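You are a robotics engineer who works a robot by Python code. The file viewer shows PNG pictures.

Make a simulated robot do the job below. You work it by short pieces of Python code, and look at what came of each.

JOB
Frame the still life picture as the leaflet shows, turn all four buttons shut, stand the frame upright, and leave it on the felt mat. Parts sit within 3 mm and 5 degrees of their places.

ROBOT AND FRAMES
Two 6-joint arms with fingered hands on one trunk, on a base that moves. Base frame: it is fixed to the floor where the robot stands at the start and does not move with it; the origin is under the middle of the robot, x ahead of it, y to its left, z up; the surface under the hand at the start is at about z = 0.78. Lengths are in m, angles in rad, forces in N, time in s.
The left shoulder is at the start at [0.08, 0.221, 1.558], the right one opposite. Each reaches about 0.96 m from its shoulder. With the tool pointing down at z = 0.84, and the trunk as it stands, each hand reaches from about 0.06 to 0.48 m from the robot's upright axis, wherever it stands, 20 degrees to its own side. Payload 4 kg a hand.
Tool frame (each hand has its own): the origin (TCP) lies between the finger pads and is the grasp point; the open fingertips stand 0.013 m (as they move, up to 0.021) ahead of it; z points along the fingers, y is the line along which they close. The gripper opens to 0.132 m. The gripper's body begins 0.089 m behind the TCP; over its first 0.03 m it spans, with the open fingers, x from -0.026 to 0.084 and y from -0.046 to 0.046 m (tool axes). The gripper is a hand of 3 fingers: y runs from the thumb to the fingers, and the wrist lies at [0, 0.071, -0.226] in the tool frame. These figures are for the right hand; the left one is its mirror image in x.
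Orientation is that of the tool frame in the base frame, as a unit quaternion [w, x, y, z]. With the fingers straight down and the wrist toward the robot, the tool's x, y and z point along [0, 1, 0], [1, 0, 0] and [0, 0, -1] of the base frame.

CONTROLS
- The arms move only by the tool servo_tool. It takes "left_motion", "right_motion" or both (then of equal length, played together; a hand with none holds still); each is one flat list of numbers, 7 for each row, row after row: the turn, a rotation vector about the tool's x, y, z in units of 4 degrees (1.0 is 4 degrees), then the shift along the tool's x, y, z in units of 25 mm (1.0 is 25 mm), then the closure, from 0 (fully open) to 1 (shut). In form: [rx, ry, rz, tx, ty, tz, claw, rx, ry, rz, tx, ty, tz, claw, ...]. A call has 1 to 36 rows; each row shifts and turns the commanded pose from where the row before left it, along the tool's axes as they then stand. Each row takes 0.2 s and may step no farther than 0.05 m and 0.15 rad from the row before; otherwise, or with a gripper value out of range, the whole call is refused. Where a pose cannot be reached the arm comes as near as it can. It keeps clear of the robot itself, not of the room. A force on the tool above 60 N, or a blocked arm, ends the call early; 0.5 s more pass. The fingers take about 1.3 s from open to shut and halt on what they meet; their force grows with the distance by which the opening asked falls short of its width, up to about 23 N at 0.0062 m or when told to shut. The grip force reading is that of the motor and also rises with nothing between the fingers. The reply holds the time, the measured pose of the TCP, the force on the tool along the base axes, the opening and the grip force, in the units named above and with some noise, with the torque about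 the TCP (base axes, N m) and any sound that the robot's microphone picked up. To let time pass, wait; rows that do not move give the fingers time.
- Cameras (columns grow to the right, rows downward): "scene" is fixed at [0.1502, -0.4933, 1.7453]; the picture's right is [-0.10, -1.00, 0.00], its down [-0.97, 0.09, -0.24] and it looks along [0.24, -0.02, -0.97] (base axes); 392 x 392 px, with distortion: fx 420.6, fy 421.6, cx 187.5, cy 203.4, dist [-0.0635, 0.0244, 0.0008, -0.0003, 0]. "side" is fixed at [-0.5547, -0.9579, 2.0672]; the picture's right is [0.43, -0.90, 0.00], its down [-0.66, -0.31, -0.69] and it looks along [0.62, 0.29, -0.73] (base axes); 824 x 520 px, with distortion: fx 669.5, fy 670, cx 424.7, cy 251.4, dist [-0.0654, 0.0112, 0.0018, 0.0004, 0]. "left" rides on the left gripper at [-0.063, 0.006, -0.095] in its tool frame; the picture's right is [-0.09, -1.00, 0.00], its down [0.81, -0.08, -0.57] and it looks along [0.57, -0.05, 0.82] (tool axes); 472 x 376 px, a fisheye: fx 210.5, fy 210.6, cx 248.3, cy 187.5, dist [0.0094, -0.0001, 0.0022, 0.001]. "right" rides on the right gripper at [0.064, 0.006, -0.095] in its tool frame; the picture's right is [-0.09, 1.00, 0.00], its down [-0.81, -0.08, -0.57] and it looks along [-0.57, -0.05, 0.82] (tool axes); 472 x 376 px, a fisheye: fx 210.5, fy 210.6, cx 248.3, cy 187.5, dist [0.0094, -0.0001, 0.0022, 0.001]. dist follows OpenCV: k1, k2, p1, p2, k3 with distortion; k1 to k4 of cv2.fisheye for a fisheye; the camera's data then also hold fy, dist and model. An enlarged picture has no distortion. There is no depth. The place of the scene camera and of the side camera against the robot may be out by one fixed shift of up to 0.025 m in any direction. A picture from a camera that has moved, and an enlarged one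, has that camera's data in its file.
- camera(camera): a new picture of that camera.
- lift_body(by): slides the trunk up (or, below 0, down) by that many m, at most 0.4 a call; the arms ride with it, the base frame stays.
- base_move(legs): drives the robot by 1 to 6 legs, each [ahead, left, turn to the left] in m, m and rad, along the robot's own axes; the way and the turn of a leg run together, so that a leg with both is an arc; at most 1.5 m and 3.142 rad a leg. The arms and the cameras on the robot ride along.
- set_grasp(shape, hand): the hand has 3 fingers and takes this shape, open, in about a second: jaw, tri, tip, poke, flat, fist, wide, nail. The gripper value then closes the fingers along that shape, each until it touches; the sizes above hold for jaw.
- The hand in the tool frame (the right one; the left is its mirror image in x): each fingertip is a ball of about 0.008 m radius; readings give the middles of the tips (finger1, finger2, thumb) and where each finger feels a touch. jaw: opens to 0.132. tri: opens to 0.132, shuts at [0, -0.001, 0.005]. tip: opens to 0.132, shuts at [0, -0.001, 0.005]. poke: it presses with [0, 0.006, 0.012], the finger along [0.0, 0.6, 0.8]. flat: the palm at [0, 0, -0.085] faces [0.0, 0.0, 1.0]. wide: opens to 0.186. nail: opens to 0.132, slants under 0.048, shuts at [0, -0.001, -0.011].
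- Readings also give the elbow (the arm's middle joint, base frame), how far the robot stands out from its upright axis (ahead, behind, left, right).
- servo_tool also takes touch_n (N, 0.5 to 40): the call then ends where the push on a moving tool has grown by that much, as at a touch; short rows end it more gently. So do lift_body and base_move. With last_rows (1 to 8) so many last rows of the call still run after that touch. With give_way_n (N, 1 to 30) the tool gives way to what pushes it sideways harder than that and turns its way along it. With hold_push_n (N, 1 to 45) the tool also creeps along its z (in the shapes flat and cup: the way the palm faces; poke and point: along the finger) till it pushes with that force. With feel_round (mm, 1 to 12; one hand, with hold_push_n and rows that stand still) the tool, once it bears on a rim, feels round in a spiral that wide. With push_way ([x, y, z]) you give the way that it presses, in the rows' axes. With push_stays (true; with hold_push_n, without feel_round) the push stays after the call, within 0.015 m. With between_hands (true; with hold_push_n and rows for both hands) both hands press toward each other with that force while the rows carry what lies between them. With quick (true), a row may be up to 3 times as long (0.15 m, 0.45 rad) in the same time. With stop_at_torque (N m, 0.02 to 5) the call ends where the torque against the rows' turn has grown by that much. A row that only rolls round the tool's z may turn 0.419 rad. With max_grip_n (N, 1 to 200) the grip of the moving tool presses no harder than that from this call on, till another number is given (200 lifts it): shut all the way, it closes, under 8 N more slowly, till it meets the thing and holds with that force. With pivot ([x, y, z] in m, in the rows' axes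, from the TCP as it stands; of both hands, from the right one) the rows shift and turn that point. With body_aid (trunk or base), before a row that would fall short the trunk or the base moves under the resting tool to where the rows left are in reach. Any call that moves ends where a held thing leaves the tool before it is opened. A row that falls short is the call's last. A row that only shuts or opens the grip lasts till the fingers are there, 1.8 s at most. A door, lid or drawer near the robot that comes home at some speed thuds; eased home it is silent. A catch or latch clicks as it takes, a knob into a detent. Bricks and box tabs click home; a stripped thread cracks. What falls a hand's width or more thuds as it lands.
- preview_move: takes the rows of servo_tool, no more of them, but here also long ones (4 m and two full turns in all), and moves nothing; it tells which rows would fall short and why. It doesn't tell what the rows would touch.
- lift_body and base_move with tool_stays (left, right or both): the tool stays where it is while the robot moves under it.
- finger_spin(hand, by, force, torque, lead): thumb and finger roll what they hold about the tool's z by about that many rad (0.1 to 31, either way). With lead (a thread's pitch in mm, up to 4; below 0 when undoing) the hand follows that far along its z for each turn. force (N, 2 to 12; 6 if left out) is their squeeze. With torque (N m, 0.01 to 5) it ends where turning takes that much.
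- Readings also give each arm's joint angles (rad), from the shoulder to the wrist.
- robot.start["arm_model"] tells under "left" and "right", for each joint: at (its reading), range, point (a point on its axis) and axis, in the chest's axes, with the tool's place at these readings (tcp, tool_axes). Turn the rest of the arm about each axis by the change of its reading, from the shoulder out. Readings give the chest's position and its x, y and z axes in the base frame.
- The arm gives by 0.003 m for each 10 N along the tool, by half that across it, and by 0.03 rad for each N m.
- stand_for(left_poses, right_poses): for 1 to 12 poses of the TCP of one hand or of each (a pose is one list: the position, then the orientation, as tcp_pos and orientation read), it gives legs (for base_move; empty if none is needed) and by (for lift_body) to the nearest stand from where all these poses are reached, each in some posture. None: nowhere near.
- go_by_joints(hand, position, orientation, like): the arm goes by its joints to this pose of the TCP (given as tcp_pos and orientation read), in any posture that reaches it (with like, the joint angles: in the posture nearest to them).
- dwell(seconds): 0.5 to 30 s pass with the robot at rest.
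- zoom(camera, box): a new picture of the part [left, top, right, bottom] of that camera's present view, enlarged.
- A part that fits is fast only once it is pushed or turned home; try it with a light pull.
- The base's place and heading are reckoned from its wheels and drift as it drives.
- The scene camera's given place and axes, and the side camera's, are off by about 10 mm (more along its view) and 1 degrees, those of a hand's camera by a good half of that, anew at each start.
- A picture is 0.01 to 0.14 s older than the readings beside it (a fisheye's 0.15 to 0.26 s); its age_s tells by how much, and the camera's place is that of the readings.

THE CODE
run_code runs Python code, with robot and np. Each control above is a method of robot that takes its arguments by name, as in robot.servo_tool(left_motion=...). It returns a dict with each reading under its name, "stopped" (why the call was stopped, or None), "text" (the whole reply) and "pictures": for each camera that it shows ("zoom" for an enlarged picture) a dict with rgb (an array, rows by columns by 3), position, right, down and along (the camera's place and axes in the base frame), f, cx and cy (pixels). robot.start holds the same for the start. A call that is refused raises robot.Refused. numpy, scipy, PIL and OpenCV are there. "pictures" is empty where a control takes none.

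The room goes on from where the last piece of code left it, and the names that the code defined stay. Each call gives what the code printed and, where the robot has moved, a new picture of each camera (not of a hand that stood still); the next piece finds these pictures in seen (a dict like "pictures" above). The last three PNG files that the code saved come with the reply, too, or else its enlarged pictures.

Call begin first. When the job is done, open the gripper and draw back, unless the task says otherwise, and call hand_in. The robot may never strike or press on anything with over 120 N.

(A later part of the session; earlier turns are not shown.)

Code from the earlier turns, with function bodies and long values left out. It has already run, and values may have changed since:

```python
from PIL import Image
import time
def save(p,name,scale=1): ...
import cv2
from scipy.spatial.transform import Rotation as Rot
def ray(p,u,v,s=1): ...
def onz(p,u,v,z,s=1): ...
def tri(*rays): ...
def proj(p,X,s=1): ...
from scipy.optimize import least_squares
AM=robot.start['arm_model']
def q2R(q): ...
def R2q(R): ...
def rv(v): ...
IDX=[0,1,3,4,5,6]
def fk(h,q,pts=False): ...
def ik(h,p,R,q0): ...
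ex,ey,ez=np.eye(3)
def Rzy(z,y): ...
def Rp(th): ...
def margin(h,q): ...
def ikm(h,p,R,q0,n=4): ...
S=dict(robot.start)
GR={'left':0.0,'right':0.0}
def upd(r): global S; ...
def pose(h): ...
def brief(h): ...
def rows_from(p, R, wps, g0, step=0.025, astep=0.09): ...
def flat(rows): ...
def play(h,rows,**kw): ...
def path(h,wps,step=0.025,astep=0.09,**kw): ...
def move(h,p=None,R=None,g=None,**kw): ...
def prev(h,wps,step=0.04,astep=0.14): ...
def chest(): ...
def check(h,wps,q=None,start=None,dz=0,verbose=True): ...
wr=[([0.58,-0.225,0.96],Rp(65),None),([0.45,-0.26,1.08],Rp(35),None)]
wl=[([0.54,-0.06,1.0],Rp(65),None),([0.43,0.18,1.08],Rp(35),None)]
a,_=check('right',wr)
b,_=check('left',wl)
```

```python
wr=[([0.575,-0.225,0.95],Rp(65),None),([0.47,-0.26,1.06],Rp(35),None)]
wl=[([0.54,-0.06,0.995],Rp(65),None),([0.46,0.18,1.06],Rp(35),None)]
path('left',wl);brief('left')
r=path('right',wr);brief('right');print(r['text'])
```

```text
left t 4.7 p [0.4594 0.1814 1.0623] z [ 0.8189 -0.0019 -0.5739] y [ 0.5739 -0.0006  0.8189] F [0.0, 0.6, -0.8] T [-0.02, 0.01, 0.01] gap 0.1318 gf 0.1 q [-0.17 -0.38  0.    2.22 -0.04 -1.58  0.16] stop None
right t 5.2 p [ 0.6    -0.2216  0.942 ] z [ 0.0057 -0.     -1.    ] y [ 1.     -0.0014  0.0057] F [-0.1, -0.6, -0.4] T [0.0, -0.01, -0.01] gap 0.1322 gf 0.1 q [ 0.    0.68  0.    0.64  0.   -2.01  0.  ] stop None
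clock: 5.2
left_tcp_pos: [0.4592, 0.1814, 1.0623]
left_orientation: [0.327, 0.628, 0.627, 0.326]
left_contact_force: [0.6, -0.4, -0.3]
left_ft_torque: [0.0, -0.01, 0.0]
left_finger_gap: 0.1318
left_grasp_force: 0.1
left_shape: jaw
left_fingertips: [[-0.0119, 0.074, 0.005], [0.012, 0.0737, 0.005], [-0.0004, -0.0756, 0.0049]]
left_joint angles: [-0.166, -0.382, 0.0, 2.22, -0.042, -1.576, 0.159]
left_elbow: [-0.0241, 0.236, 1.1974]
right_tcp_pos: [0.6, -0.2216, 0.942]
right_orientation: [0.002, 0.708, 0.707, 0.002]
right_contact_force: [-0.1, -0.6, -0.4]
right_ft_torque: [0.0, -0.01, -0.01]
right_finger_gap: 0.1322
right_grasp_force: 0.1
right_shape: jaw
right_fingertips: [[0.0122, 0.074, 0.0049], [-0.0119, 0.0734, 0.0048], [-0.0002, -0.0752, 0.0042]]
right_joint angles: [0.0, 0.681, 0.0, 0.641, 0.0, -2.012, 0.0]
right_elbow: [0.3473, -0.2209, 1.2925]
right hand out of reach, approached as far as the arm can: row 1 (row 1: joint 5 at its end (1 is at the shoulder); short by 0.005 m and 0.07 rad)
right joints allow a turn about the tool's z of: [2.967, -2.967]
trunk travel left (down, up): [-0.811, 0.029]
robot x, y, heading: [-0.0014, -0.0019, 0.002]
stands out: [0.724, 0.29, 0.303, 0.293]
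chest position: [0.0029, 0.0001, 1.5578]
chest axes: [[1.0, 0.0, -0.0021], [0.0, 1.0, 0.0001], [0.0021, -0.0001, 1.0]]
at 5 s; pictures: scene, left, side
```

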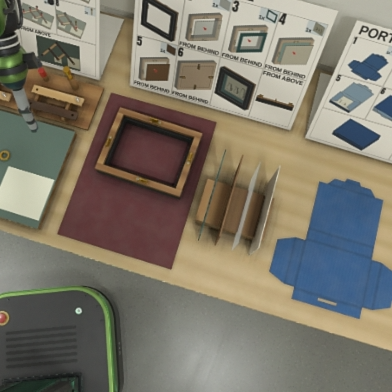

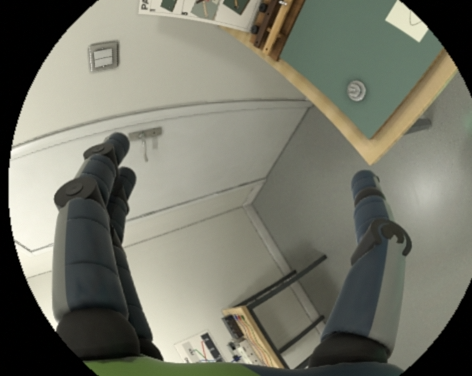

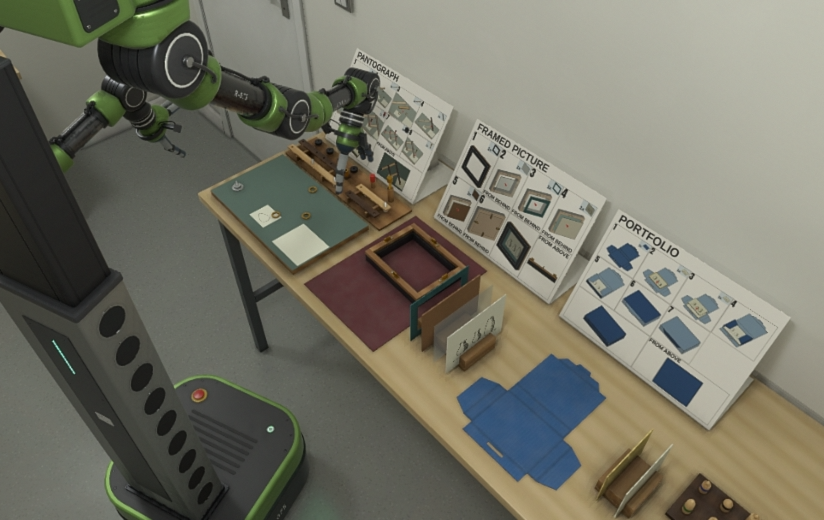

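```python
def play(h,rows,**kw):
    r=None
    for i in range(0,len(rows),36):
        r=upd(robot.servo_tool(**{h+'_motion':flat(rows[i:i+36])},**kw))
        GR[h]=rows[i:i+36][-1][6]
        ex_=extra(r)
        if ex_: print('NOTE',ex_)
        if r['stopped'] or 'out of reach' in r['text']: print('STOPPED',r['stopped']); break
    return r
def extra(r):
    keys=('clock','left_','right_','trunk travel','robot x','stands out','chest','right joints allow','left joints allow')
    return [l for l in r['text'].split('\n') if l and not l.startswith(keys)]
def fkw(h,q):
    C,A=chest(); p,R=fk(h,q); return C+A@p,A@R
def jwps(h,q1,n=None,q0=None):
    q0=np.array(S[h+'_joint angles'] if q0 is None else q0,float);q1=np.array(q1,float)
    n=n or max(1,int(np.ceil(np.abs(q1-q0).max()/0.1)))
    return [fkw(h,q0+(q1-q0)*i/n)+(None,) for i in range(1,n+1)]
print(fkw('right',S['right_joint angles']))
w=jwps('right',[0.0,0.45,0,1.0,0,-1.85,0])+jwps('right',[0.1,-0.35,0,2.2,0,-1.6,-0.1],q0=[0.0,0.45,0,1.0,0,-1.85,0])
for a in w: print(a[0],a[1][:,2])
```

```text
(array([ 0.5972, -0.2198,  0.9444]), array([[-0.    ,  1.    ,  0.0096],
       [ 1.    ,  0.    , -0.0009],
       [-0.0009,  0.0096, -1.    ]]))
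[ 0.6016 -0.2198  0.9355] [ 0.082  -0.0009 -0.9967]
[ 0.6051 -0.2199  0.9288] [ 0.154  -0.0009 -0.9881]
[ 0.6077 -0.2199  0.9245] [ 0.2251 -0.0009 -0.9743]
[ 0.6093 -0.2199  0.9225] [ 0.2951 -0.0009 -0.9555]
[ 0.6032 -0.2232  0.9216] [ 0.3425  0.0015 -0.9395]
[ 0.5961 -0.2264  0.9225] [ 0.3891  0.0031 -0.9212]
[ 0.588  -0.2295  0.9254] [ 0.4346  0.004  -0.9006]
[ 0.579  -0.2325  0.9303] [ 0.4791  0.0043 -0.8778]
[ 0.5691 -0.2352  0.9371] [ 0.5224  0.0039 -0.8527]
[ 0.5583 -0.2378  0.9459] [ 0.5644  0.0029 -0.8255]
[ 0.5468 -0.2402  0.9567] [ 0.6049  0.0014 -0.7963]
[ 0.5345 -0.2423  0.9695] [ 0.6439 -0.0007 -0.7651]
[ 0.5217 -0.2443  0.9842] [ 0.6812 -0.0033 -0.7321]
[ 0.5082 -0.2459  1.0008] [ 0.7169 -0.0063 -0.6972]
[ 0.4942 -0.2474  1.0194] [ 0.7506 -0.0097 -0.6607]
[ 0.4798 -0.2485  1.0399] [ 0.7825 -0.0135 -0.6225]
[ 0.465  -0.2494  1.0622] [ 0.8124 -0.0175 -0.5828]
at 5 s; pictures: none, as the robot has not moved
```

```python
w2=[(p+np.array([0,0,0.004*min(i,3)]),R,g) for i,(p,R,g) in enumerate(w)]
r=path('right',w2);brief('right')
if pose('right')[0][2]>1.04:
    r=upd(robot.base_move(legs=[[-0.03,-0.215,0],[0.02,0,-0.42]])); print(r['text'])
```

```text
right t 9.5 p [ 0.4643 -0.2497  1.0748] z [ 0.812  -0.0137 -0.5835] y [0.5837 0.0198 0.8117] F [0.1, 0.4, 0.4] T [0.0, -0.03, 0.0] gap 0.1322 gf 0.1 q [ 0.1  -0.36  0.    2.24  0.   -1.64 -0.1 ] stop None
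clock: 12.8
left_tcp_pos: [0.4832, -0.2356, 1.0624]
left_orientation: [0.388, 0.741, 0.486, 0.253]
left_contact_force: [0.6, 0.6, -0.1]
left_ft_torque: [0.0, -0.03, 0.02]
left_finger_gap: 0.1318
left_grasp_force: 0.1
left_shape: jaw
left_fingertips: [[-0.0119, 0.074, 0.005], [0.012, 0.0737, 0.005], [-0.0004, -0.0756, 0.0049]]
left_joint angles: [-0.164, -0.377, 0.0, 2.217, -0.04, -1.578, 0.157]
left_elbow: [0.0619, 0.0092, 1.1948]
right_tcp_pos: [0.3167, -0.6333, 1.0751]
right_orientation: [0.388, 0.74, 0.493, 0.242]
right_contact_force: [0.5, 0.1, 0.7]
right_ft_torque: [0.03, 0.0, 0.0]
right_finger_gap: 0.1322
right_grasp_force: 0.0
right_shape: jaw
right_fingertips: [[0.0122, 0.074, 0.0049], [-0.0119, 0.0734, 0.0048], [-0.0002, -0.0752, 0.0042]]
right_joint angles: [0.094, -0.356, 0.0, 2.244, 0.0, -1.635, -0.098]
right_elbow: [-0.1089, -0.4074, 1.1953]
trunk travel left (down, up): [-0.811, 0.029]
robot x, y, heading: [-0.0076, -0.222, -0.407]
stands out: [0.521, 0.29, 0.304, 0.299]
chest position: [-0.0092, -0.2207, 1.5589]
chest axes: [[0.9178, -0.3971, -0.0004], [0.3971, 0.9178, -0.0002], [0.0005, 0.0, 1.0]]
at 13 s; pictures: scene, right, left, side
```

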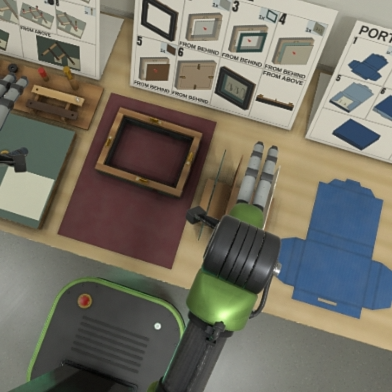

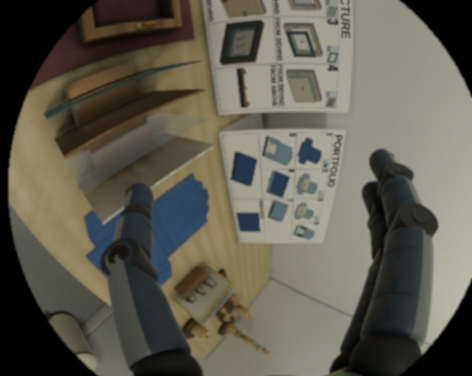

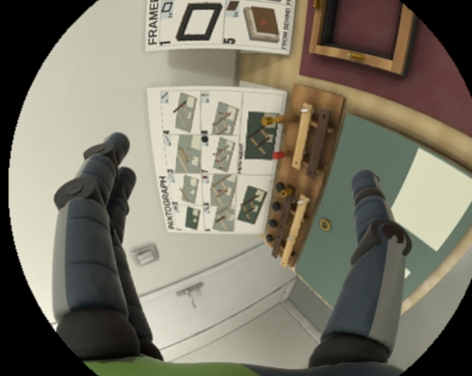

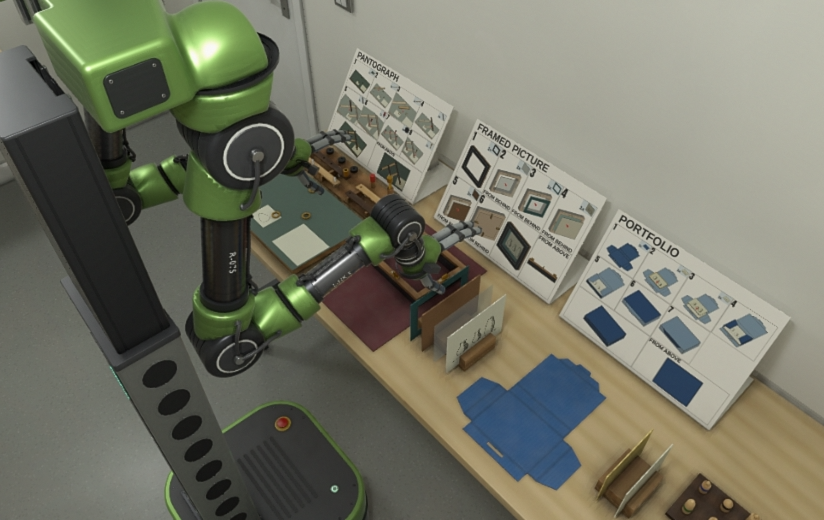

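```python
HD=-0.41; RT=rv(ez*HD); F0=np.array([0.527,-0.428,0.0]); U,V=RT[:,0],RT[:,1]
def T(u,v,z): return F0+RT@np.array([u,v,z])
def iT(p): return RT.T@(np.array(p)-F0)
def RR(pitch,yaw=0,roll=0): return RT@rv(ez*np.radians(yaw))@Rp(pitch)@rv(ez*np.radians(roll))
def brief(h):
    p,R=pose(h)
    print(h,'t',S['clock'],'uvz',iT(p),'z',(RT.T@R[:,2]).round(3),'y',(RT.T@R[:,1]).round(3),'F',(RT.T@np.array(S[h+'_contact_force'])).round(1),'T',(RT.T@np.array(S[h+'_ft_torque'])).round(2),'gap',S[h+'_finger_gap'],'gf',S[h+'_grasp_force'],'q',np.round(S[h+'_joint angles'],2),'stop',S['stopped'])
def go(h,wps,**kw):
    ok,q=check(h,wps,verbose=False)
    if not ok:
        check(h,wps); raise Exception('not reachable')
    r=path(h,wps,**kw); brief(h); return r
brief('right');brief('left')
go('right',[(T(-0.07,-0.12,1.02),RR(50),None),(T(-0.02,0.02,0.95),RR(60),None)])
def fproj(p,X):
    d=np.array(X)-p['position']; x,y,z=d@p['right'],d@p['down'],d@p['along']
    if p.get('model')=='fisheye':
        r=np.hypot(x,y);th=np.arctan2(r,z);k=p['dist'];td=th*(1+k[0]*th**2+k[1]*th**4+k[2]*th**6+k[3]*th**8)
        return np.array([p['cx']+p['f']*td*x/r,p['cy']+p['fy']*td*y/r])
    x/=z;y/=z
    if 'dist' in p:
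        k1,k2,p1,p2,k3=p['dist'];r2=x*x+y*y;s=1+k1*r2+k2*r2*r2+k3*r2**3
        x,y=x*s+2*p1*x*y+p2*(r2+2*x*x),y*s+p1*(r2+2*y*y)+2*p2*x*y
    return np.array([p['cx']+p['f']*x,p['cy']+p.get('fy',p['f'])*y])
P=robot.camera(camera='right')['pictures']['right']
c=fproj(P,T(0,0,0.8));print(c)
r=robot.zoom(camera='right',box=[int(c[0]-125),max(0,int(c[1]-100)),int(c[0]+125),int(c[1]+100)]);Z=r['pictures']['zoom'];save(Z,'a.png',2)
print({k:v for k,v in Z.items() if k!='rgb'},Z['rgb'].shape);print({k:v for k,v in P.items() if k!='rgb'})
```

```text
right t 12.8 uvz [-0.111  -0.2721  1.0751] z [ 0.813 -0.013 -0.582] y [0.582 0.021 0.813] F [0.4 0.3 0.7] T [0.03 0.01 0.  ] gap 0.1322 gf 0.0 q [ 0.09 -0.36  0.    2.24  0.   -1.64 -0.1 ] stop None
left t 12.8 uvz [-0.1169  0.159   1.0624] z [ 0.821 -0.002 -0.571] y [0.571 0.001 0.821] F [ 0.3  0.8 -0.1] T [ 0.01 -0.03  0.02] gap 0.1318 gf 0.1 q [-0.16 -0.38  0.    2.22 -0.04 -1.58  0.16] stop None
right t 16.1 uvz [-0.0193  0.0215  0.9503] z [ 0.497 -0.003 -0.868] y [0.868 0.004 0.497] F [-0.6  0.2 -0.1] T [-0.02 -0.01  0.  ] gap 0.1322 gf 0.1 q [-0.56  0.33  0.    1.26  0.09 -1.74  0.57] stop None
[202.4891 135.4455]
{'position': array([ 0.5032, -0.3245,  1.0364]), 'right': array([ 0.7568, -0.4252,  0.4964]), 'down': array([-0.6455, -0.6052,  0.4658]), 'along': array([ 0.1024, -0.6729, -0.7325]), 'f': 254.6, 'cx': 349.3, 'cy': 353.5, 'age_s': 0.17} (472, 472, 3)
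{'position': array([ 0.5032, -0.3245,  1.0364]), 'right': array([ 0.7568, -0.4252,  0.4964]), 'down': array([-0.6455, -0.6052,  0.4658]), 'along': array([ 0.1024, -0.6729, -0.7325]), 'f': 210.5, 'cx': 248.3, 'cy': 187.5, 'fy': 210.6, 'dist': array([ 0.0094, -0.0001,  0.0022,  0.001 ]), 'model': 'fisheye', 'age_s': 0.17}
at 16 s; pictures: scene, right, side, a.png
```

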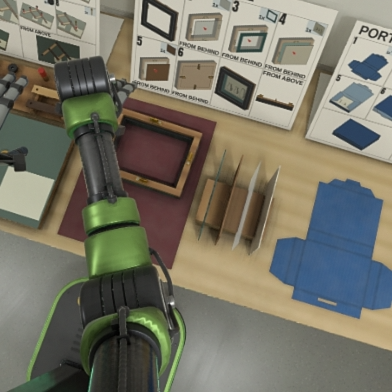

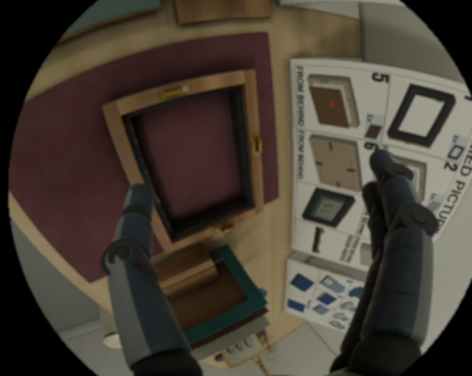

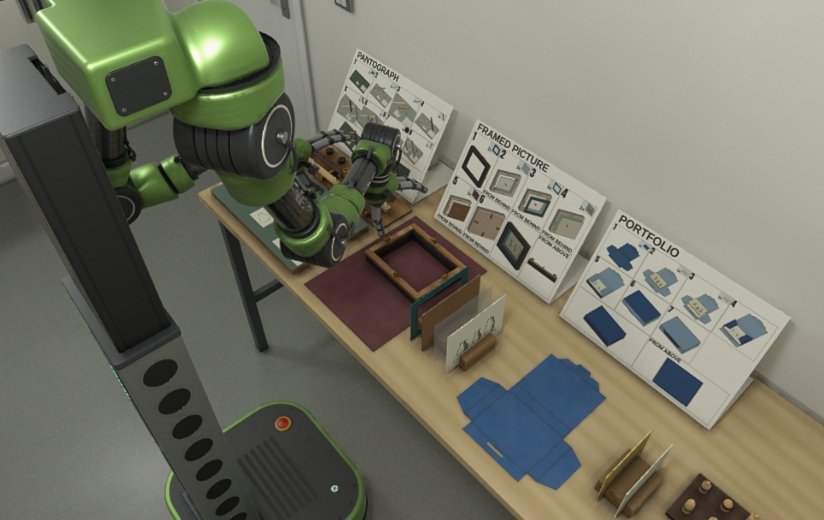

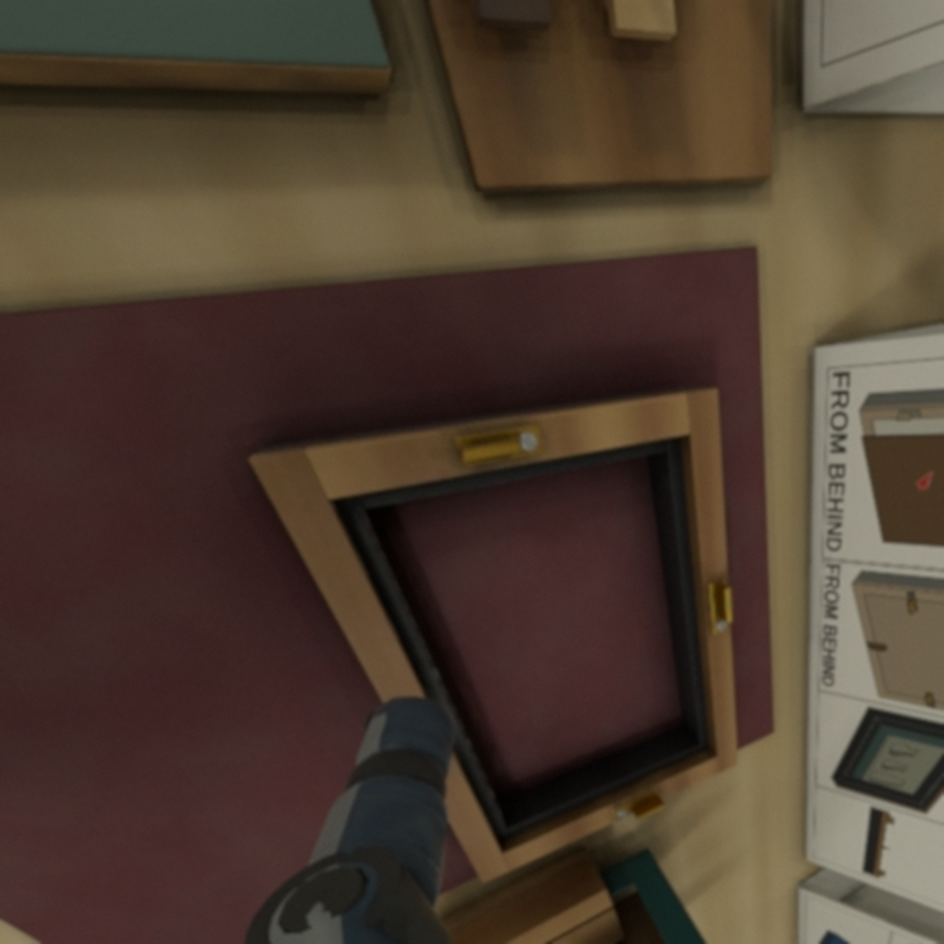

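```python
for z in (0.79,0.80,0.81):
    print(z,[iT(onz(Z,*a,z,2)) for a in [(528,441),(722,626),(623,812),(250,456),(717,389),(737,764),(481,881)]])
def zoom_at(cam,X,half,P=None):
    if P is None: P=robot.camera(camera=cam)['pictures'][cam]
    c=fproj(P,X); H,W=P['rgb'].shape[:2]
    if not(5<c[0]<W-5 and 5<c[1]<H-5): return None
    hx=half; hy=half*H/W if cam=='side' else half
    b=[max(0,int(c[0]-hx)),max(0,int(c[1]-hy)),min(W,int(c[0]+hx)),min(H,int(c[1]+hy))]
    return robot.zoom(camera=cam,box=b)['pictures']['zoom']
def tile(ims,name,cols=3,size=400):
    n=len(ims);rows=(n+cols-1)//cols
    o=Image.new('RGB',(cols*size,rows*size))
    for i,a in enumerate(ims):
        im=Image.fromarray(a.astype(np.uint8)); im.thumbnail((size,size)) if max(im.size)>size else None
        if max(im.size)<size: im=im.resize((int(im.width*size/max(im.size)),int(im.height*size/max(im.size))),Image.LANCZOS)
        o.paste(im,((i%cols)*size,(i//cols)*size))
    o.save(name)
SC={'L':onz(Z,528,441,0.80,2),'F':onz(Z,722,626,0.80,2),'R':onz(Z,623,812,0.80,2)}
t0=time.time()
zs=[zoom_at('right',X,30,P) for X in SC.values()]
print(time.time()-t0,[(z['f'],z['rgb'].shape) for z in zs])
tile([z['rgb'] for z in zs],'a.png')
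```

```text
0.79 [array([-0.008 ,  0.0592,  0.79  ]), array([ 0.0804, -0.0559,  0.79  ]), array([-0.0073, -0.1675,  0.79  ]), array([-0.1029,  0.0683,  0.79  ]), array([0.0867, 0.068 , 0.79  ]), array([ 0.0852, -0.1721,  0.79  ]), array([-0.103, -0.17 ,  0.79 ])]
0.8 [array([-0.0102,  0.0603,  0.8   ]), array([ 0.0746, -0.0502,  0.8   ]), array([-0.0095, -0.1572,  0.8   ]), array([-0.1013,  0.069 ,  0.8   ]), array([0.0806, 0.0687, 0.8   ]), array([ 0.0792, -0.1617,  0.8   ]), array([-0.1013, -0.1596,  0.8   ])]
0.81 [array([-0.0125,  0.0614,  0.81  ]), array([ 0.0688, -0.0445,  0.81  ]), array([-0.0118, -0.1469,  0.81  ]), array([-0.0997,  0.0697,  0.81  ]), array([0.0746, 0.0694, 0.81  ]), array([ 0.0732, -0.1512,  0.81  ]), array([-0.0997, -0.1493,  0.81  ])]
2.2799651622772217 [(1132.7, (472, 472, 3)), (1584.4, (472, 472, 3)), (1531.1, (472, 472, 3))]
at 16 s; pictures: a.png
```

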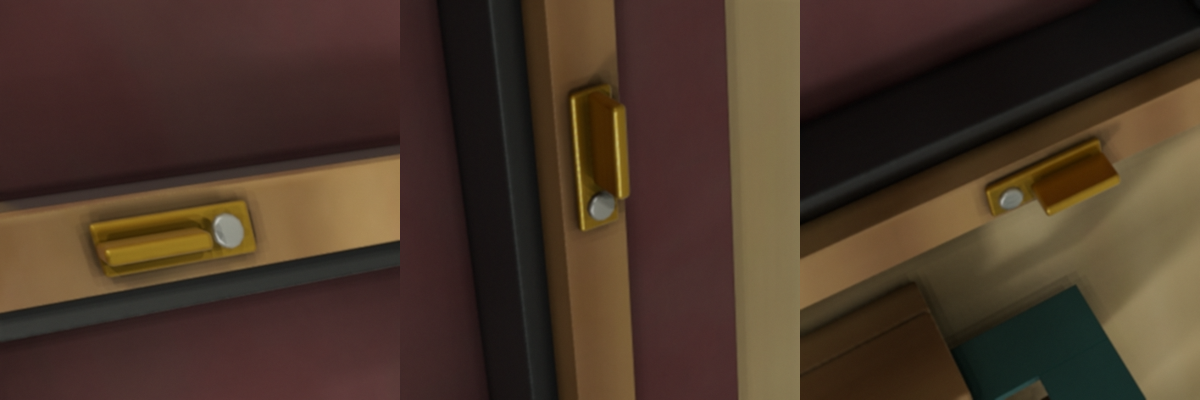

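```python
from scipy import ndimage as ndi
def find_screw(z,X):
    im=cv2.GaussianBlur(z['rgb'].astype(np.float32),(0,0),1.2)
    r,g,b=im[...,0],im[...,1],im[...,2]
    gold=(b<0.42*r)&(g>0.62*r)&(r>60)
    m=(b>0.72*r)&(b>70)&(b<1.25*r)
    lab,n=ndi.label(m); dist=np.linalg.norm(np.array(X)-z['position'])
    d=np.array(X)-z['position']; rad=z['f']*0.003/(d@z['along'])
    best=None
    for i in range(1,n+1):
        k=lab==i;a=k.sum()
        if not(0.25*np.pi*rad**2<a<3.0*np.pi*rad**2): continue
        ring=ndi.binary_dilation(k,iterations=max(3,int(rad*0.6)))&~k
        sc=gold[ring].mean()
        if sc>0.12 and (best is None or sc>best[0]):
            yy,xx=np.nonzero(k); best=(sc,xx.mean(),yy.mean(),a/(np.pi*rad**2))
    return best
OBS=[]
def camray(z,u,v): return np.array([(u-z['cx'])/z['f'],(v-z['cy'])/z['f'],1.0])
def camR(z):
    M=np.column_stack([z['right'],z['down'],z['along']]);u_,_,vt=np.linalg.svd(M);return u_@vt
SHOW=[];VIEW=[0]
def observe(cam,names=None,half=30,store=True):
    P=robot.camera(camera=cam)['pictures'][cam]; VIEW[0]+=1; out=[]
    for k,X in SC.items():
        if names and k not in names: continue
        z=zoom_at(cam,X,half,P)
        if z is None: continue
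        b=find_screw(z,X); im=z['rgb'].astype(np.uint8).copy()
        if b:
            cv2.circle(im,(int(b[1]),int(b[2])),3,(255,0,0),-1)
            d=camray(z,b[1],b[2]);out.append(dict(cam=cam,name=k,view=VIEW[0],o=np.array(z['position']),R=camR(z),d=d/np.linalg.norm(d)))
        cv2.putText(im,f'{VIEW[0]}{k}',(5,40),0,1.3,(255,255,255),2)
        SHOW.append(im)
    if store: OBS.extend(out)
    return out
SC['N']=T(-0.092,-0.05,0.80)
observe('right')
for p,R in [(T(-0.05,-0.04,0.92),RR(60)),(T(-0.02,-0.06,0.93),RR(60,35)),(T(-0.06,-0.07,0.92),RR(75,60)),(T(-0.04,-0.07,0.92),RR(85,90))]:
    go('right',[(p,R,None)]); robot.dwell(seconds=0.6); observe('right')
tile(SHOW,'a.png',cols=5,size=240)
```

```text
right t 18.1 uvz [-0.0514 -0.0405  0.9201] z [ 0.504 -0.004 -0.864] y [ 0.864 -0.005  0.504] F [-0.3 -0.6  0.3] T [-0.03  0.01  0.02] gap 0.1322 gf 0.1 q [-0.48  0.16  0.    1.39  0.08 -1.7   0.49] stop None
right t 20.6 uvz [-0.0187 -0.0601  0.9308] z [ 0.403  0.296 -0.866] y [0.708 0.499 0.501] F [0.7 0.4 0.2] T [0.02 0.01 0.02] gap 0.1322 gf 0.0 q [-0.34  0.22  0.    1.35 -0.04 -1.74 -0.28] stop None
right t 22.8 uvz [-0.0591 -0.0698  0.9217] z [ 0.136  0.216 -0.967] y [0.485 0.836 0.255] F [-0.1  0.1 -0.2] T [ 0.    0.   -0.01] gap 0.1322 gf 0.0 q [-0.4   0.26  0.    1.28 -0.28 -1.88 -0.68] stop None
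right t 25.3 uvz [-0.0424 -0.0702  0.9166] z [-0.005  0.093 -0.996] y [0.002 0.996 0.093] F [ 0.3  0.  -0.3] T [0.   0.02 0.02] gap 0.1322 gf 0.0 q [-0.46  0.36  0.    1.11 -0.54 -1.74 -1.13] stop None
at 26 s; pictures: scene, right, side, a.png
```

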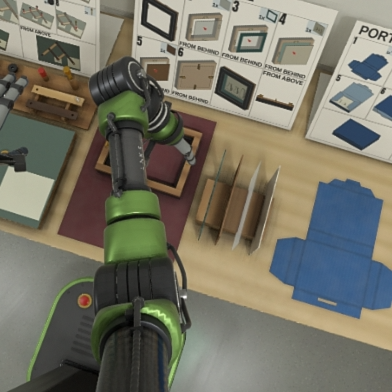

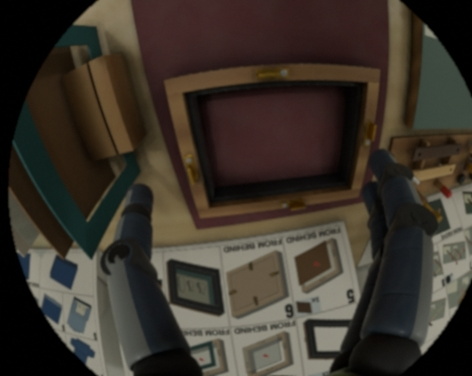

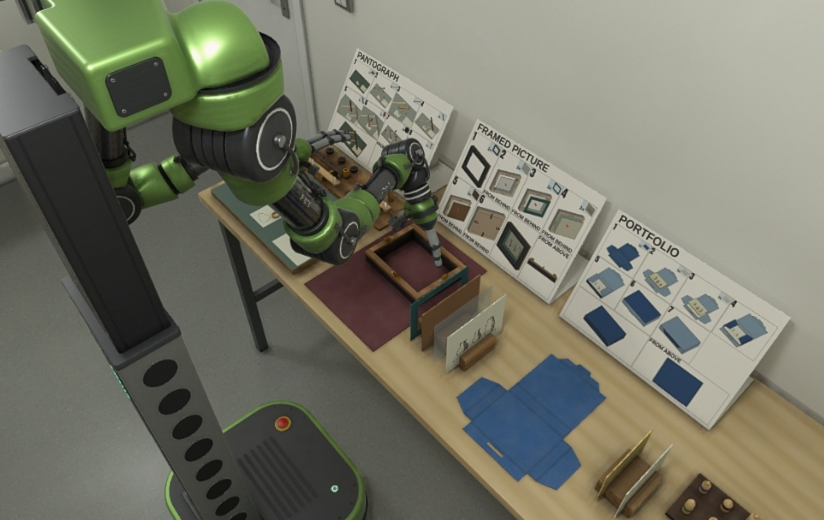

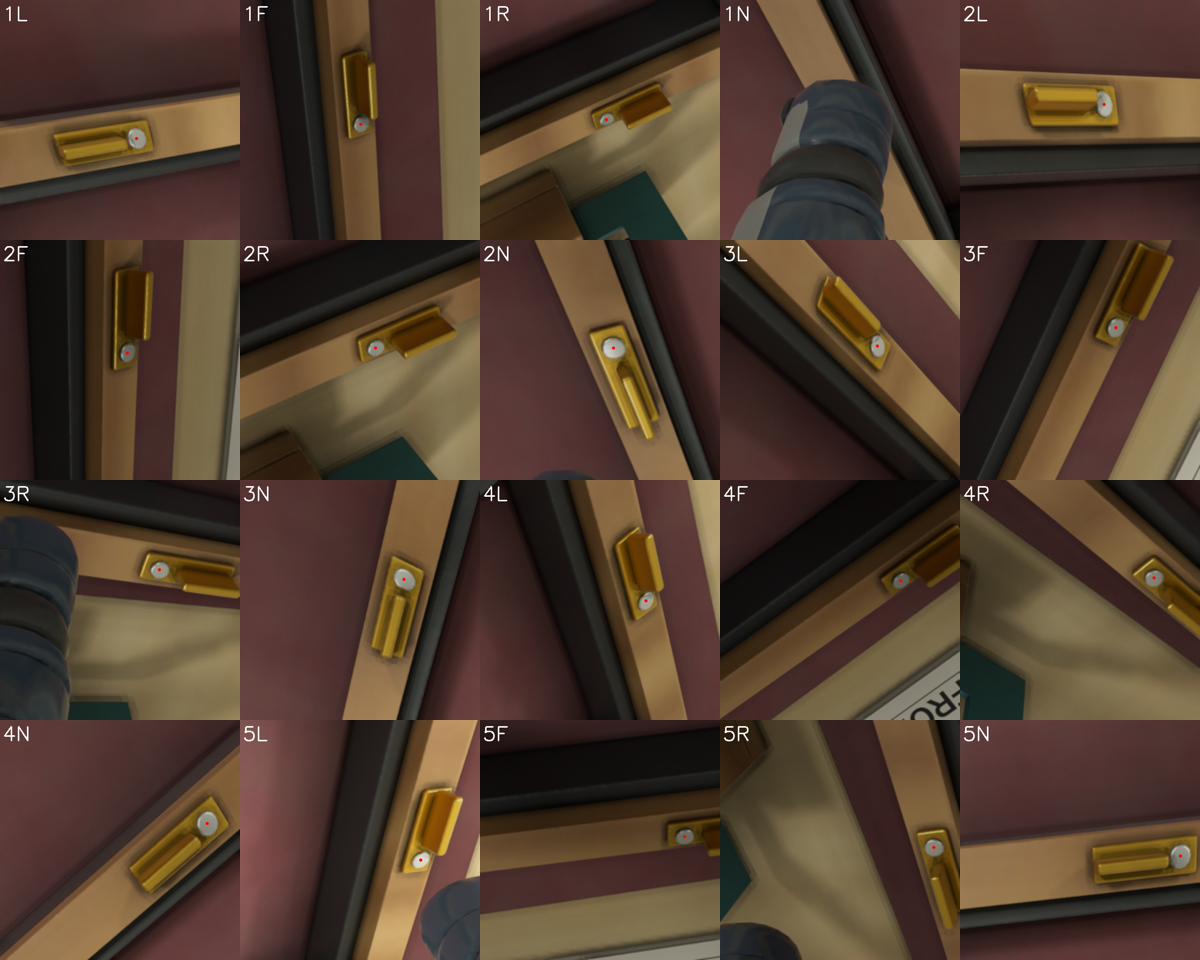

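```python
CAL={c:np.zeros(6) for c in ('right','left','scene','side')}
def ba(obs,verbose=True):
    global SC
    names=sorted({o['name'] for o in obs}); cams=sorted({o['cam'] for o in obs})
    x0=np.r_[np.concatenate([SC[n] for n in names]),np.concatenate([CAL[c] for c in cams])]
    def f(x,full=True):
        res=[]
        for o in obs:
            X=x[3*names.index(o['name']):][:3]; c=x[3*len(names)+6*cams.index(o['cam']):][:6]
            oo=o['o']+o['R']@c[:3]; d=o['R']@rv(c[3:])@o['d']
            res.append(np.cross(X-oo,d)/0.0004)
        res=np.concatenate(res)
        if not full: return res
        pr=[]
        for i,cn in enumerate(cams):
            c=x[3*len(names)+6*i:][:6]; sp=0.006 if cn in('left','right') else 0.03
            pr+=list(c[:3]/sp)+list(c[3:]/0.02)
        return np.r_[res,pr]
    s=least_squares(f,x0,loss='soft_l1',f_scale=2)
    cov=np.linalg.inv(s.jac.T@s.jac); sd=np.sqrt(np.diag(cov))
    for i,n in enumerate(names):
        SC[n]=s.x[3*i:3*i+3]
        if verbose: print(n,iT(SC[n]),sd[3*i:3*i+3])
    for i,c in enumerate(cams):
        CAL[c]=s.x[3*len(names)+6*i:][:6]
        if verbose: print(c,CAL[c],sd[3*len(names)+6*i:][:6])
    e=np.linalg.norm(f(s.x,False).reshape(-1,3),axis=1)*0.4
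    if verbose: print('res mm',e.round(2))
ba(OBS)
SHOW=[]
for p,R in [(T(-0.02,-0.03,0.88),RR(80,100)),(T(0.0,0.0,0.92),RR(75,120)),(T(0.0,0.0,0.92),RR(65,90)),(T(-0.02,-0.01,0.95),rv(V*-0.45)@RR(80,80)),(T(-0.04,-0.02,0.95),rv(V*0.2)@RR(80,80))]:
    if not check('right',[(p,R,None)],verbose=False)[0]: print('skip');continue
    go('right',[(p,R,None)]); robot.dwell(seconds=0.6); observe('right')
tile(SHOW,'a.png',cols=5,size=200)
ba(OBS)
```

```text
F [ 0.0569 -0.033   0.8167] [0.0006 0.0005 0.0018]
L [-0.019   0.0667  0.8181] [0.0007 0.0007 0.0018]
N [-0.0949 -0.0318  0.8146] [0.0005 0.0007 0.0021]
R [-0.0194 -0.1322  0.8147] [0.0005 0.0009 0.002 ]
right [-0.0095 -0.0071  0.0008 -0.0085  0.0065  0.0049] [0.0013 0.0012 0.0015 0.0055 0.0044 0.0048]
res mm [0.87 0.5  0.33 0.18 0.48 0.54 0.36 0.55 0.5  0.33 0.6  0.33 0.26 0.44 0.47 0.55 0.2  0.12 0.4 ]
right t 26.9 uvz [-0.018  -0.0305  0.88  ] z [-0.026  0.167 -0.986] y [-0.178  0.969  0.169] F [ 0.2  0.1 -0.7] T [-0.03 -0.   -0.03] gap 0.1322 gf 0.1 q [-0.48  0.48  0.    0.81 -0.51 -1.48 -1.17] stop None
right t 28.9 uvz [0.0005 0.0001 0.9206] z [-0.126  0.225 -0.966] y [-0.479  0.839  0.258] F [-0.2 -0.4  0.5] T [0.01 0.01 0.01] gap 0.1322 gf 0.1 q [-0.48  0.52  0.    0.89 -0.44 -1.41 -1.54] stop None
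right t 31.5 uvz [-0.0012 -0.0006  0.919 ] z [-0.006  0.425 -0.905] y [0.004 0.905 0.425] F [ 0.2  0.6 -0.7] T [-0.04 -0.03 -0.01] gap 0.1322 gf 0.0 q [-0.4   0.47  0.    0.96 -0.23 -1.54 -1.15] stop None
right t 33.8 uvz [-0.0185 -0.0089  0.951 ] z [ 0.453  0.173 -0.875] y [0.075 0.97  0.231] F [-0.4  0.   0.6] T [0.01 0.   0.01] gap 0.1322 gf 0.0 q [-0.61  0.22  0.    1.36 -0.61 -1.61 -0.68] stop None
right t 36.6 uvz [-0.041  -0.0196  0.9489] z [-0.166  0.167 -0.972] y [0.199 0.971 0.133] F [ 0.5 -0.1  0.1] T [0.02 0.02 0.03] gap 0.1322 gf 0.1 q [-0.47  0.55  0.    0.91 -0.35 -1.92 -1.02] stop None
F [ 0.0556 -0.0337  0.8207] [0.0004 0.0003 0.0008]
L [-0.0174  0.0652  0.8201] [0.0004 0.0003 0.0008]
N [-0.0936 -0.0313  0.8192] [0.0002 0.0002 0.0009]
R [-0.0208 -0.1298  0.8208] [0.0003 0.0005 0.0009]
right [-0.005  -0.0091  0.0007 -0.0236 -0.0063  0.0038] [0.0006 0.0006 0.0004 0.0026 0.0023 0.0019]
res mm [1.24 0.65 0.59 0.55 0.23 0.41 0.47 0.95 0.96 1.03 0.72 0.61 0.25 0.39 0.53 0.75 0.78 0.51 0.71 0.49 0.77 0.53 0.73 0.69 0.32 0.15 0.41 0.3  0.53 0.44 0.38
 0.55 0.5  1.02 0.31 0.45 0.47 0.4  0.58]
at 37 s; pictures: scene, right, side, a.png
```

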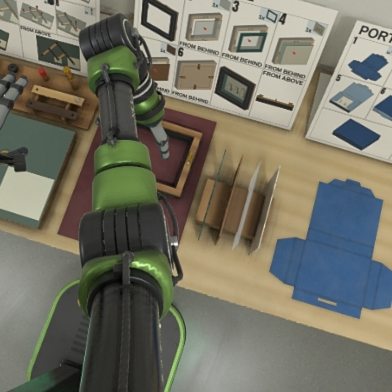

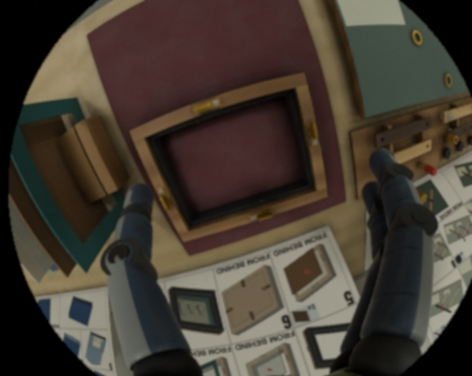

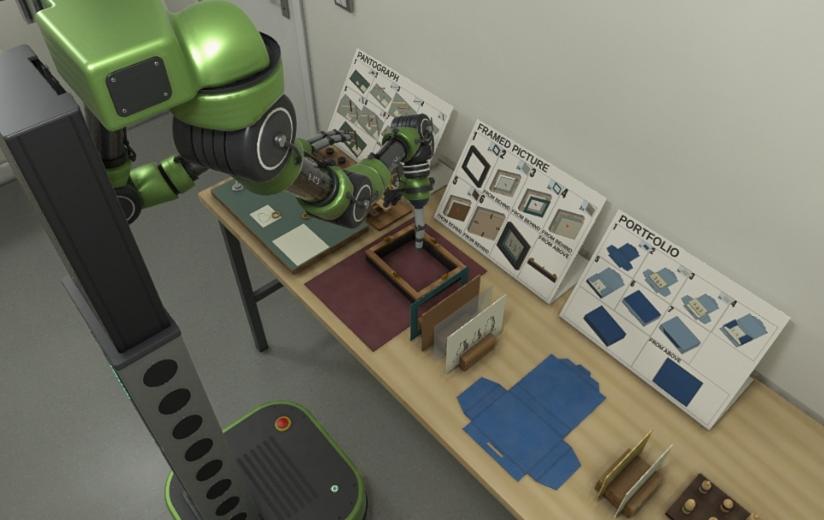

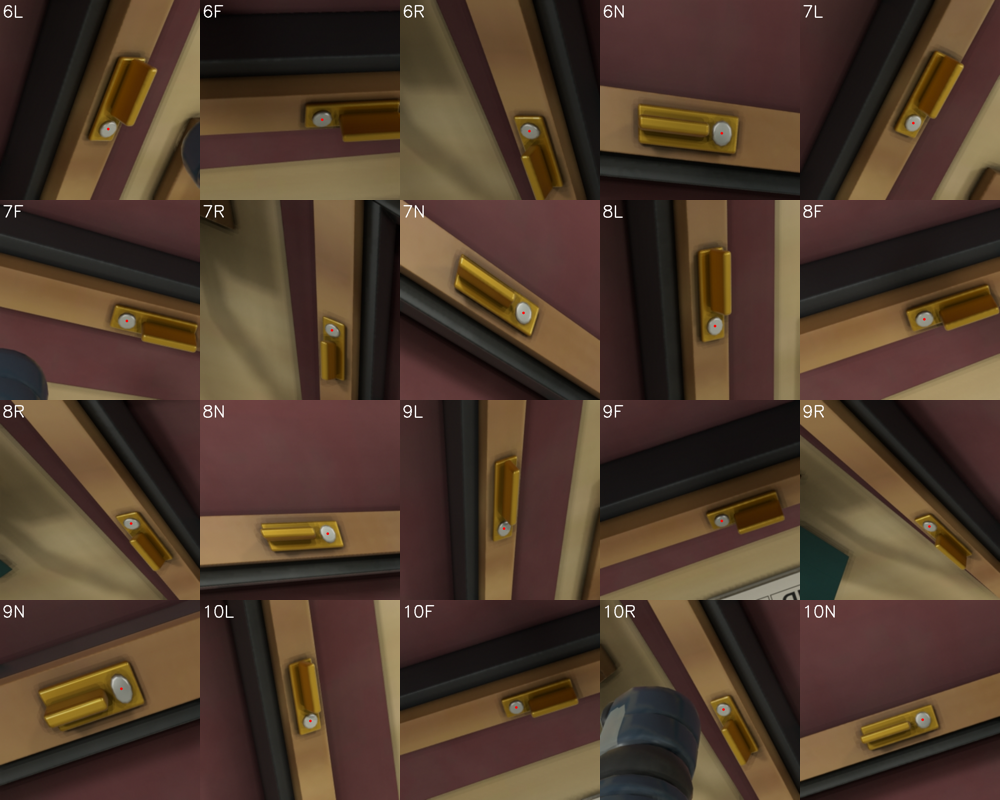

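```python
def fix(p,cam):
    q=dict(p);R=camR(p);c=CAL[cam]
    q['position']=np.array(p['position'])+R@c[:3];R2=R@rv(c[3:]);q['right'],q['down'],q['along']=R2[:,0],R2[:,1],R2[:,2];return q
def shot(cam): return fix(robot.camera(camera=cam)['pictures'][cam],cam)
def zat(cam,X,half,P=None):
    P=P or shot(cam); z=zoom_at(cam,X,half,P); return None if z is None else fix(z,cam)
def zbox(cam,box): return fix(robot.zoom(camera=cam,box=box)['pictures']['zoom'],cam)
def projN(p,X):
    d=X-p['position']; z=d@p['along']
    return p['cx']+p['f']*(d@p['right'])/z, p['cy']+p['f']*(d@p['down'])/z
def ortho(p,O,a,b,ra,rb,ppm=4,grid=10):
    # image right = a, image up = b ; ranges in m
    xs=np.arange(ra[0],ra[1],0.001/ppm);ys=np.arange(rb[1],rb[0],-0.001/ppm)
    X=O+xs[None,:,None]*a+ys[:,None,None]*b
    u,v=projN(p,X); im=cv2.remap(p['rgb'].astype(np.uint8),u.astype(np.float32),v.astype(np.float32),cv2.INTER_CUBIC)
    if grid:
        for k in range(int(np.ceil(ra[0]*1000/grid)),int(ra[1]*1000/grid)+1):
            x=int(round((k*grid-ra[0]*1000)*ppm)); cv2.line(im,(x,0),(x,10),(0,255,255),1);cv2.putText(im,str(k*grid),(x-12,22),0,0.35,(0,255,255),1)
        for k in range(int(np.ceil(rb[0]*1000/grid)),int(rb[1]*1000/grid)+1):
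            y=int(round((rb[1]*1000-k*grid)*ppm)); cv2.line(im,(0,y),(10,y),(0,255,255),1);cv2.putText(im,str(k*grid),(12,y+4),0,0.35,(0,255,255),1)
    return im
P=shot('right');FZ1=[zat('right',T(-0.019+a*0.07,-0.0324+b*0.093,0.816),32,P) for a,b in [(1,1),(1,-1),(-1,1),(-1,-1)]]
tile([z['rgb'] for z in FZ1],'a.png',cols=2,size=472)
go('right',[(T(-0.08,-0.15,1.02),RR(80,90),None),(T(-0.09,-0.27,1.0),RR(88,90),None)]);robot.dwell(seconds=0.6)
RZ1=zbox('right',[130,10,370,250]);save(RZ1,'b.png',2)
```

```text
right t 40.2 uvz [-0.0899 -0.269   0.9996] z [ 0.006  0.042 -0.999] y [0.003 0.999 0.042] F [-0.3 -0.   0. ] T [-0.02 -0.02  0.  ] gap 0.1322 gf 0.2 q [-0.09  0.06  0.    1.74 -0.68 -1.81 -1.64] stop None
at 41 s; pictures: scene, right, side, a.png, b.png
```

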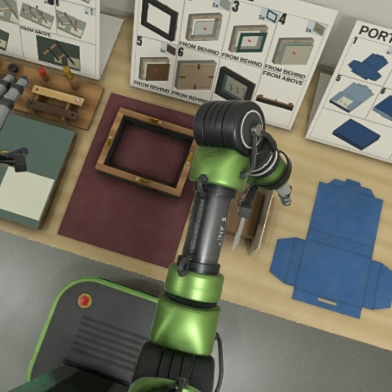

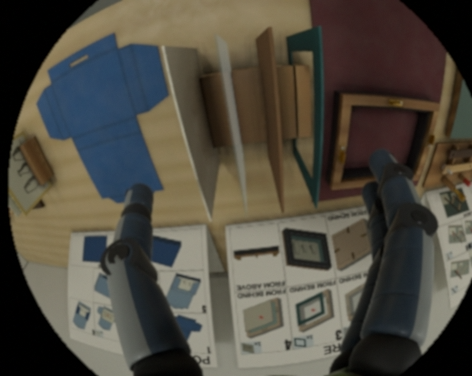

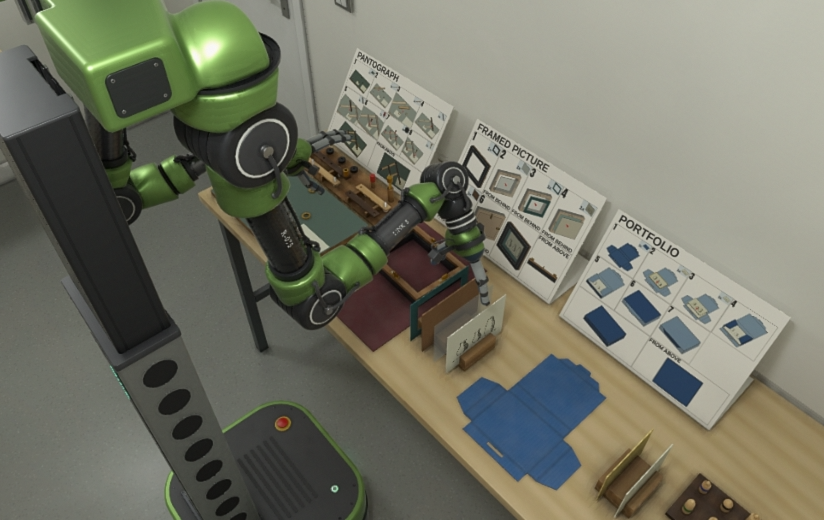

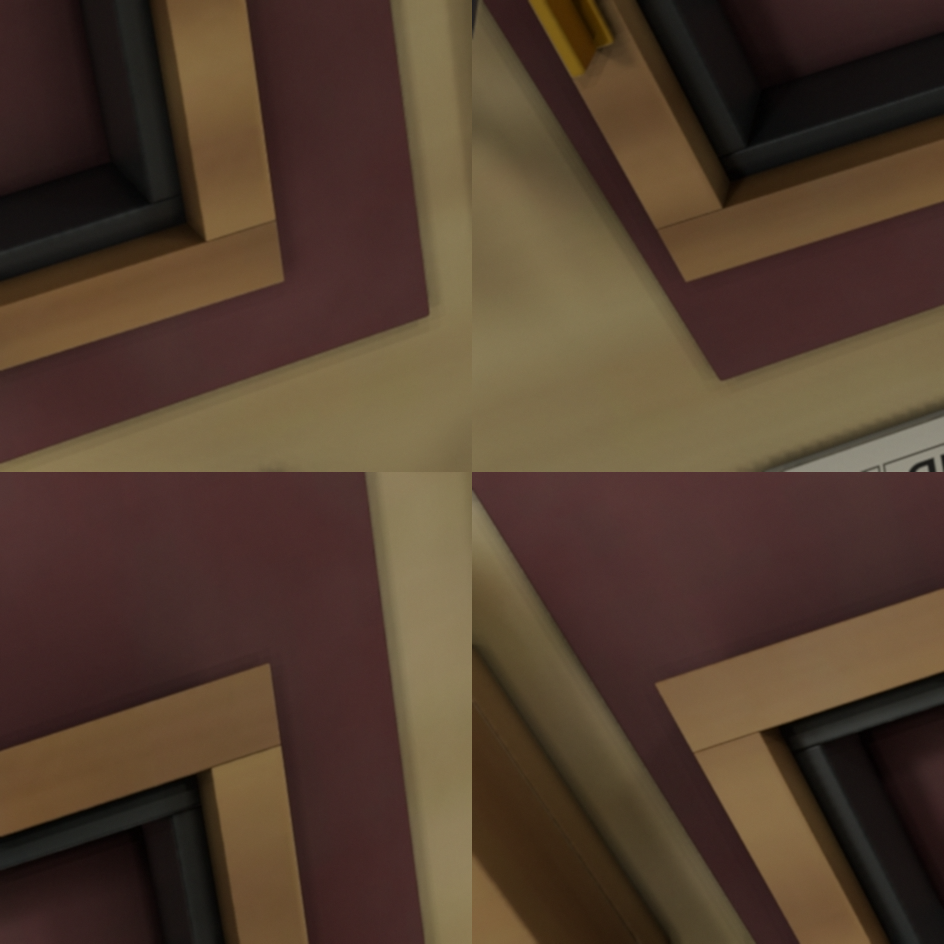

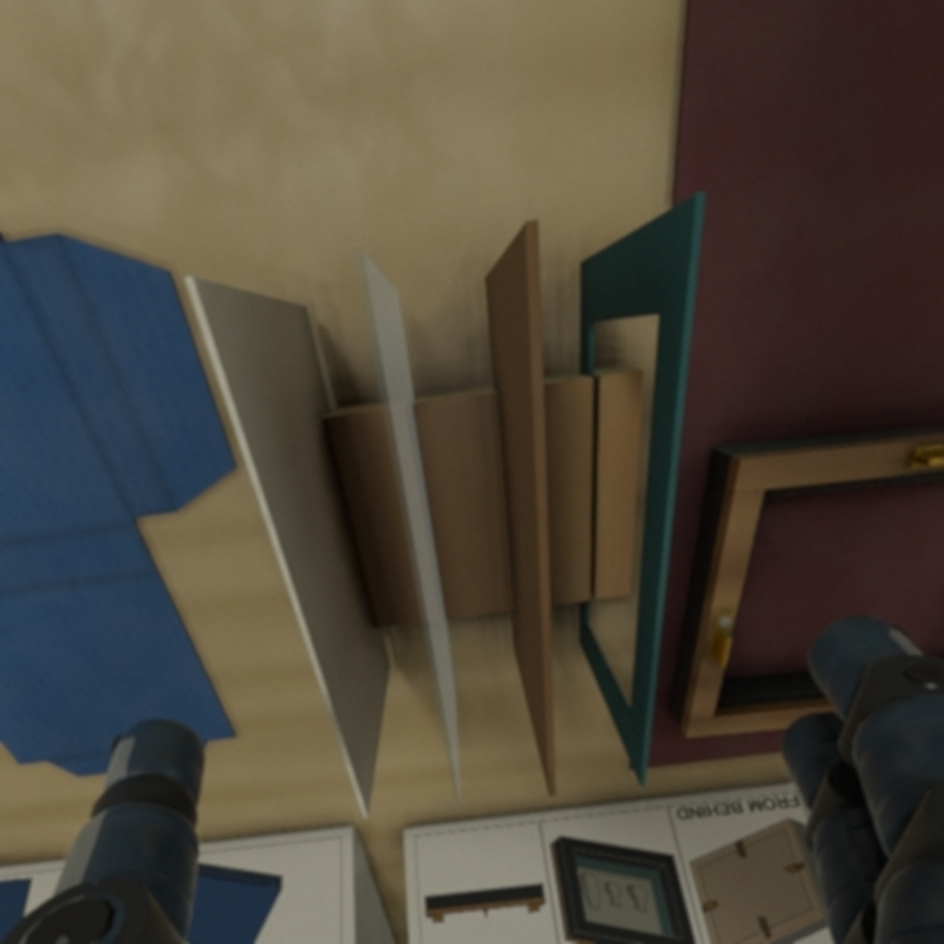

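```python
zz=0.816
pts={'FL':[(0,284,281),(0,205,240),(0,188,221)],'FR':[(1,686-472,281),(1,724-472,208),(1,730-472,180)],'NL':[(2,270,663-472),(2,212,768-472)],'NR':[(3,655-472,683-472),(3,761-472,732-472)]}
for k,l in pts.items(): print(k,[iT(onz(FZ1[i],a,b,zz)) for i,a,b in l[:2]])
for i,a,b in [(0,188,221),(1,730-472,180)]: print([iT(onz(FZ1[i],a,b,z)) for z in (0.808,0.806,0.804)])
print('mat',[iT(onz(FZ1[0],430,316,0.782)),iT(onz(FZ1[1],720-472,380,0.782))])
go('right',[(T(-0.07,-0.37,1.0),rv(V*0.15)@RR(80,90),None)]);robot.dwell(seconds=0.6)
RZ2=zbox('right',[200,0,450,250]);save(RZ2,'a.png',2)
go('right',[(T(-0.06,-0.19,1.0),RR(88,90),None)]);robot.dwell(seconds=0.6)
RZ3=zbox('right',[60,0,300,240]);save(RZ3,'b.png',2)
```

```text
FL [array([0.0652, 0.0715, 0.816 ]), array([0.0499, 0.057 , 0.816 ])]
FR [array([ 0.0616, -0.1394,  0.816 ]), array([ 0.0474, -0.1244,  0.816 ])]
NL [array([-0.0995,  0.0738,  0.816 ]), array([-0.0851,  0.0592,  0.816 ])]
NR [array([-0.1029, -0.1361,  0.816 ]), array([-0.0879, -0.1218,  0.816 ])]
[array([0.0493, 0.057 , 0.808 ]), array([0.0505, 0.0576, 0.806 ]), array([0.0517, 0.0583, 0.804 ])]
[array([ 0.0462, -0.1239,  0.808 ]), array([ 0.0474, -0.1247,  0.806 ]), array([ 0.0486, -0.1256,  0.804 ])]
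mat [array([0.1116, 0.1187, 0.782 ]), array([ 0.1162, -0.1621,  0.782 ])]
right t 42.4 uvz [-0.0737 -0.3708  0.9996] z [-0.149  0.175 -0.973] y [0.027 0.985 0.173] F [0.  0.2 0.5] T [ 0.    0.02 -0.02] gap 0.1322 gf 0.0 q [ 0.21  0.23  0.    1.54 -0.55 -1.77 -1.93] stop None
right t 45.1 uvz [-0.0596 -0.189   0.9996] z [ 0.     0.029 -1.   ] y [0.003 1.    0.029] F [ 0.9 -0.   0.6] T [ 0.03  0.01 -0.01] gap 0.1322 gf 0.1 q [-0.27  0.19  0.    1.59 -0.68 -1.9  -1.48] stop None
at 46 s; pictures: scene, right, side, a.png, b.png
```

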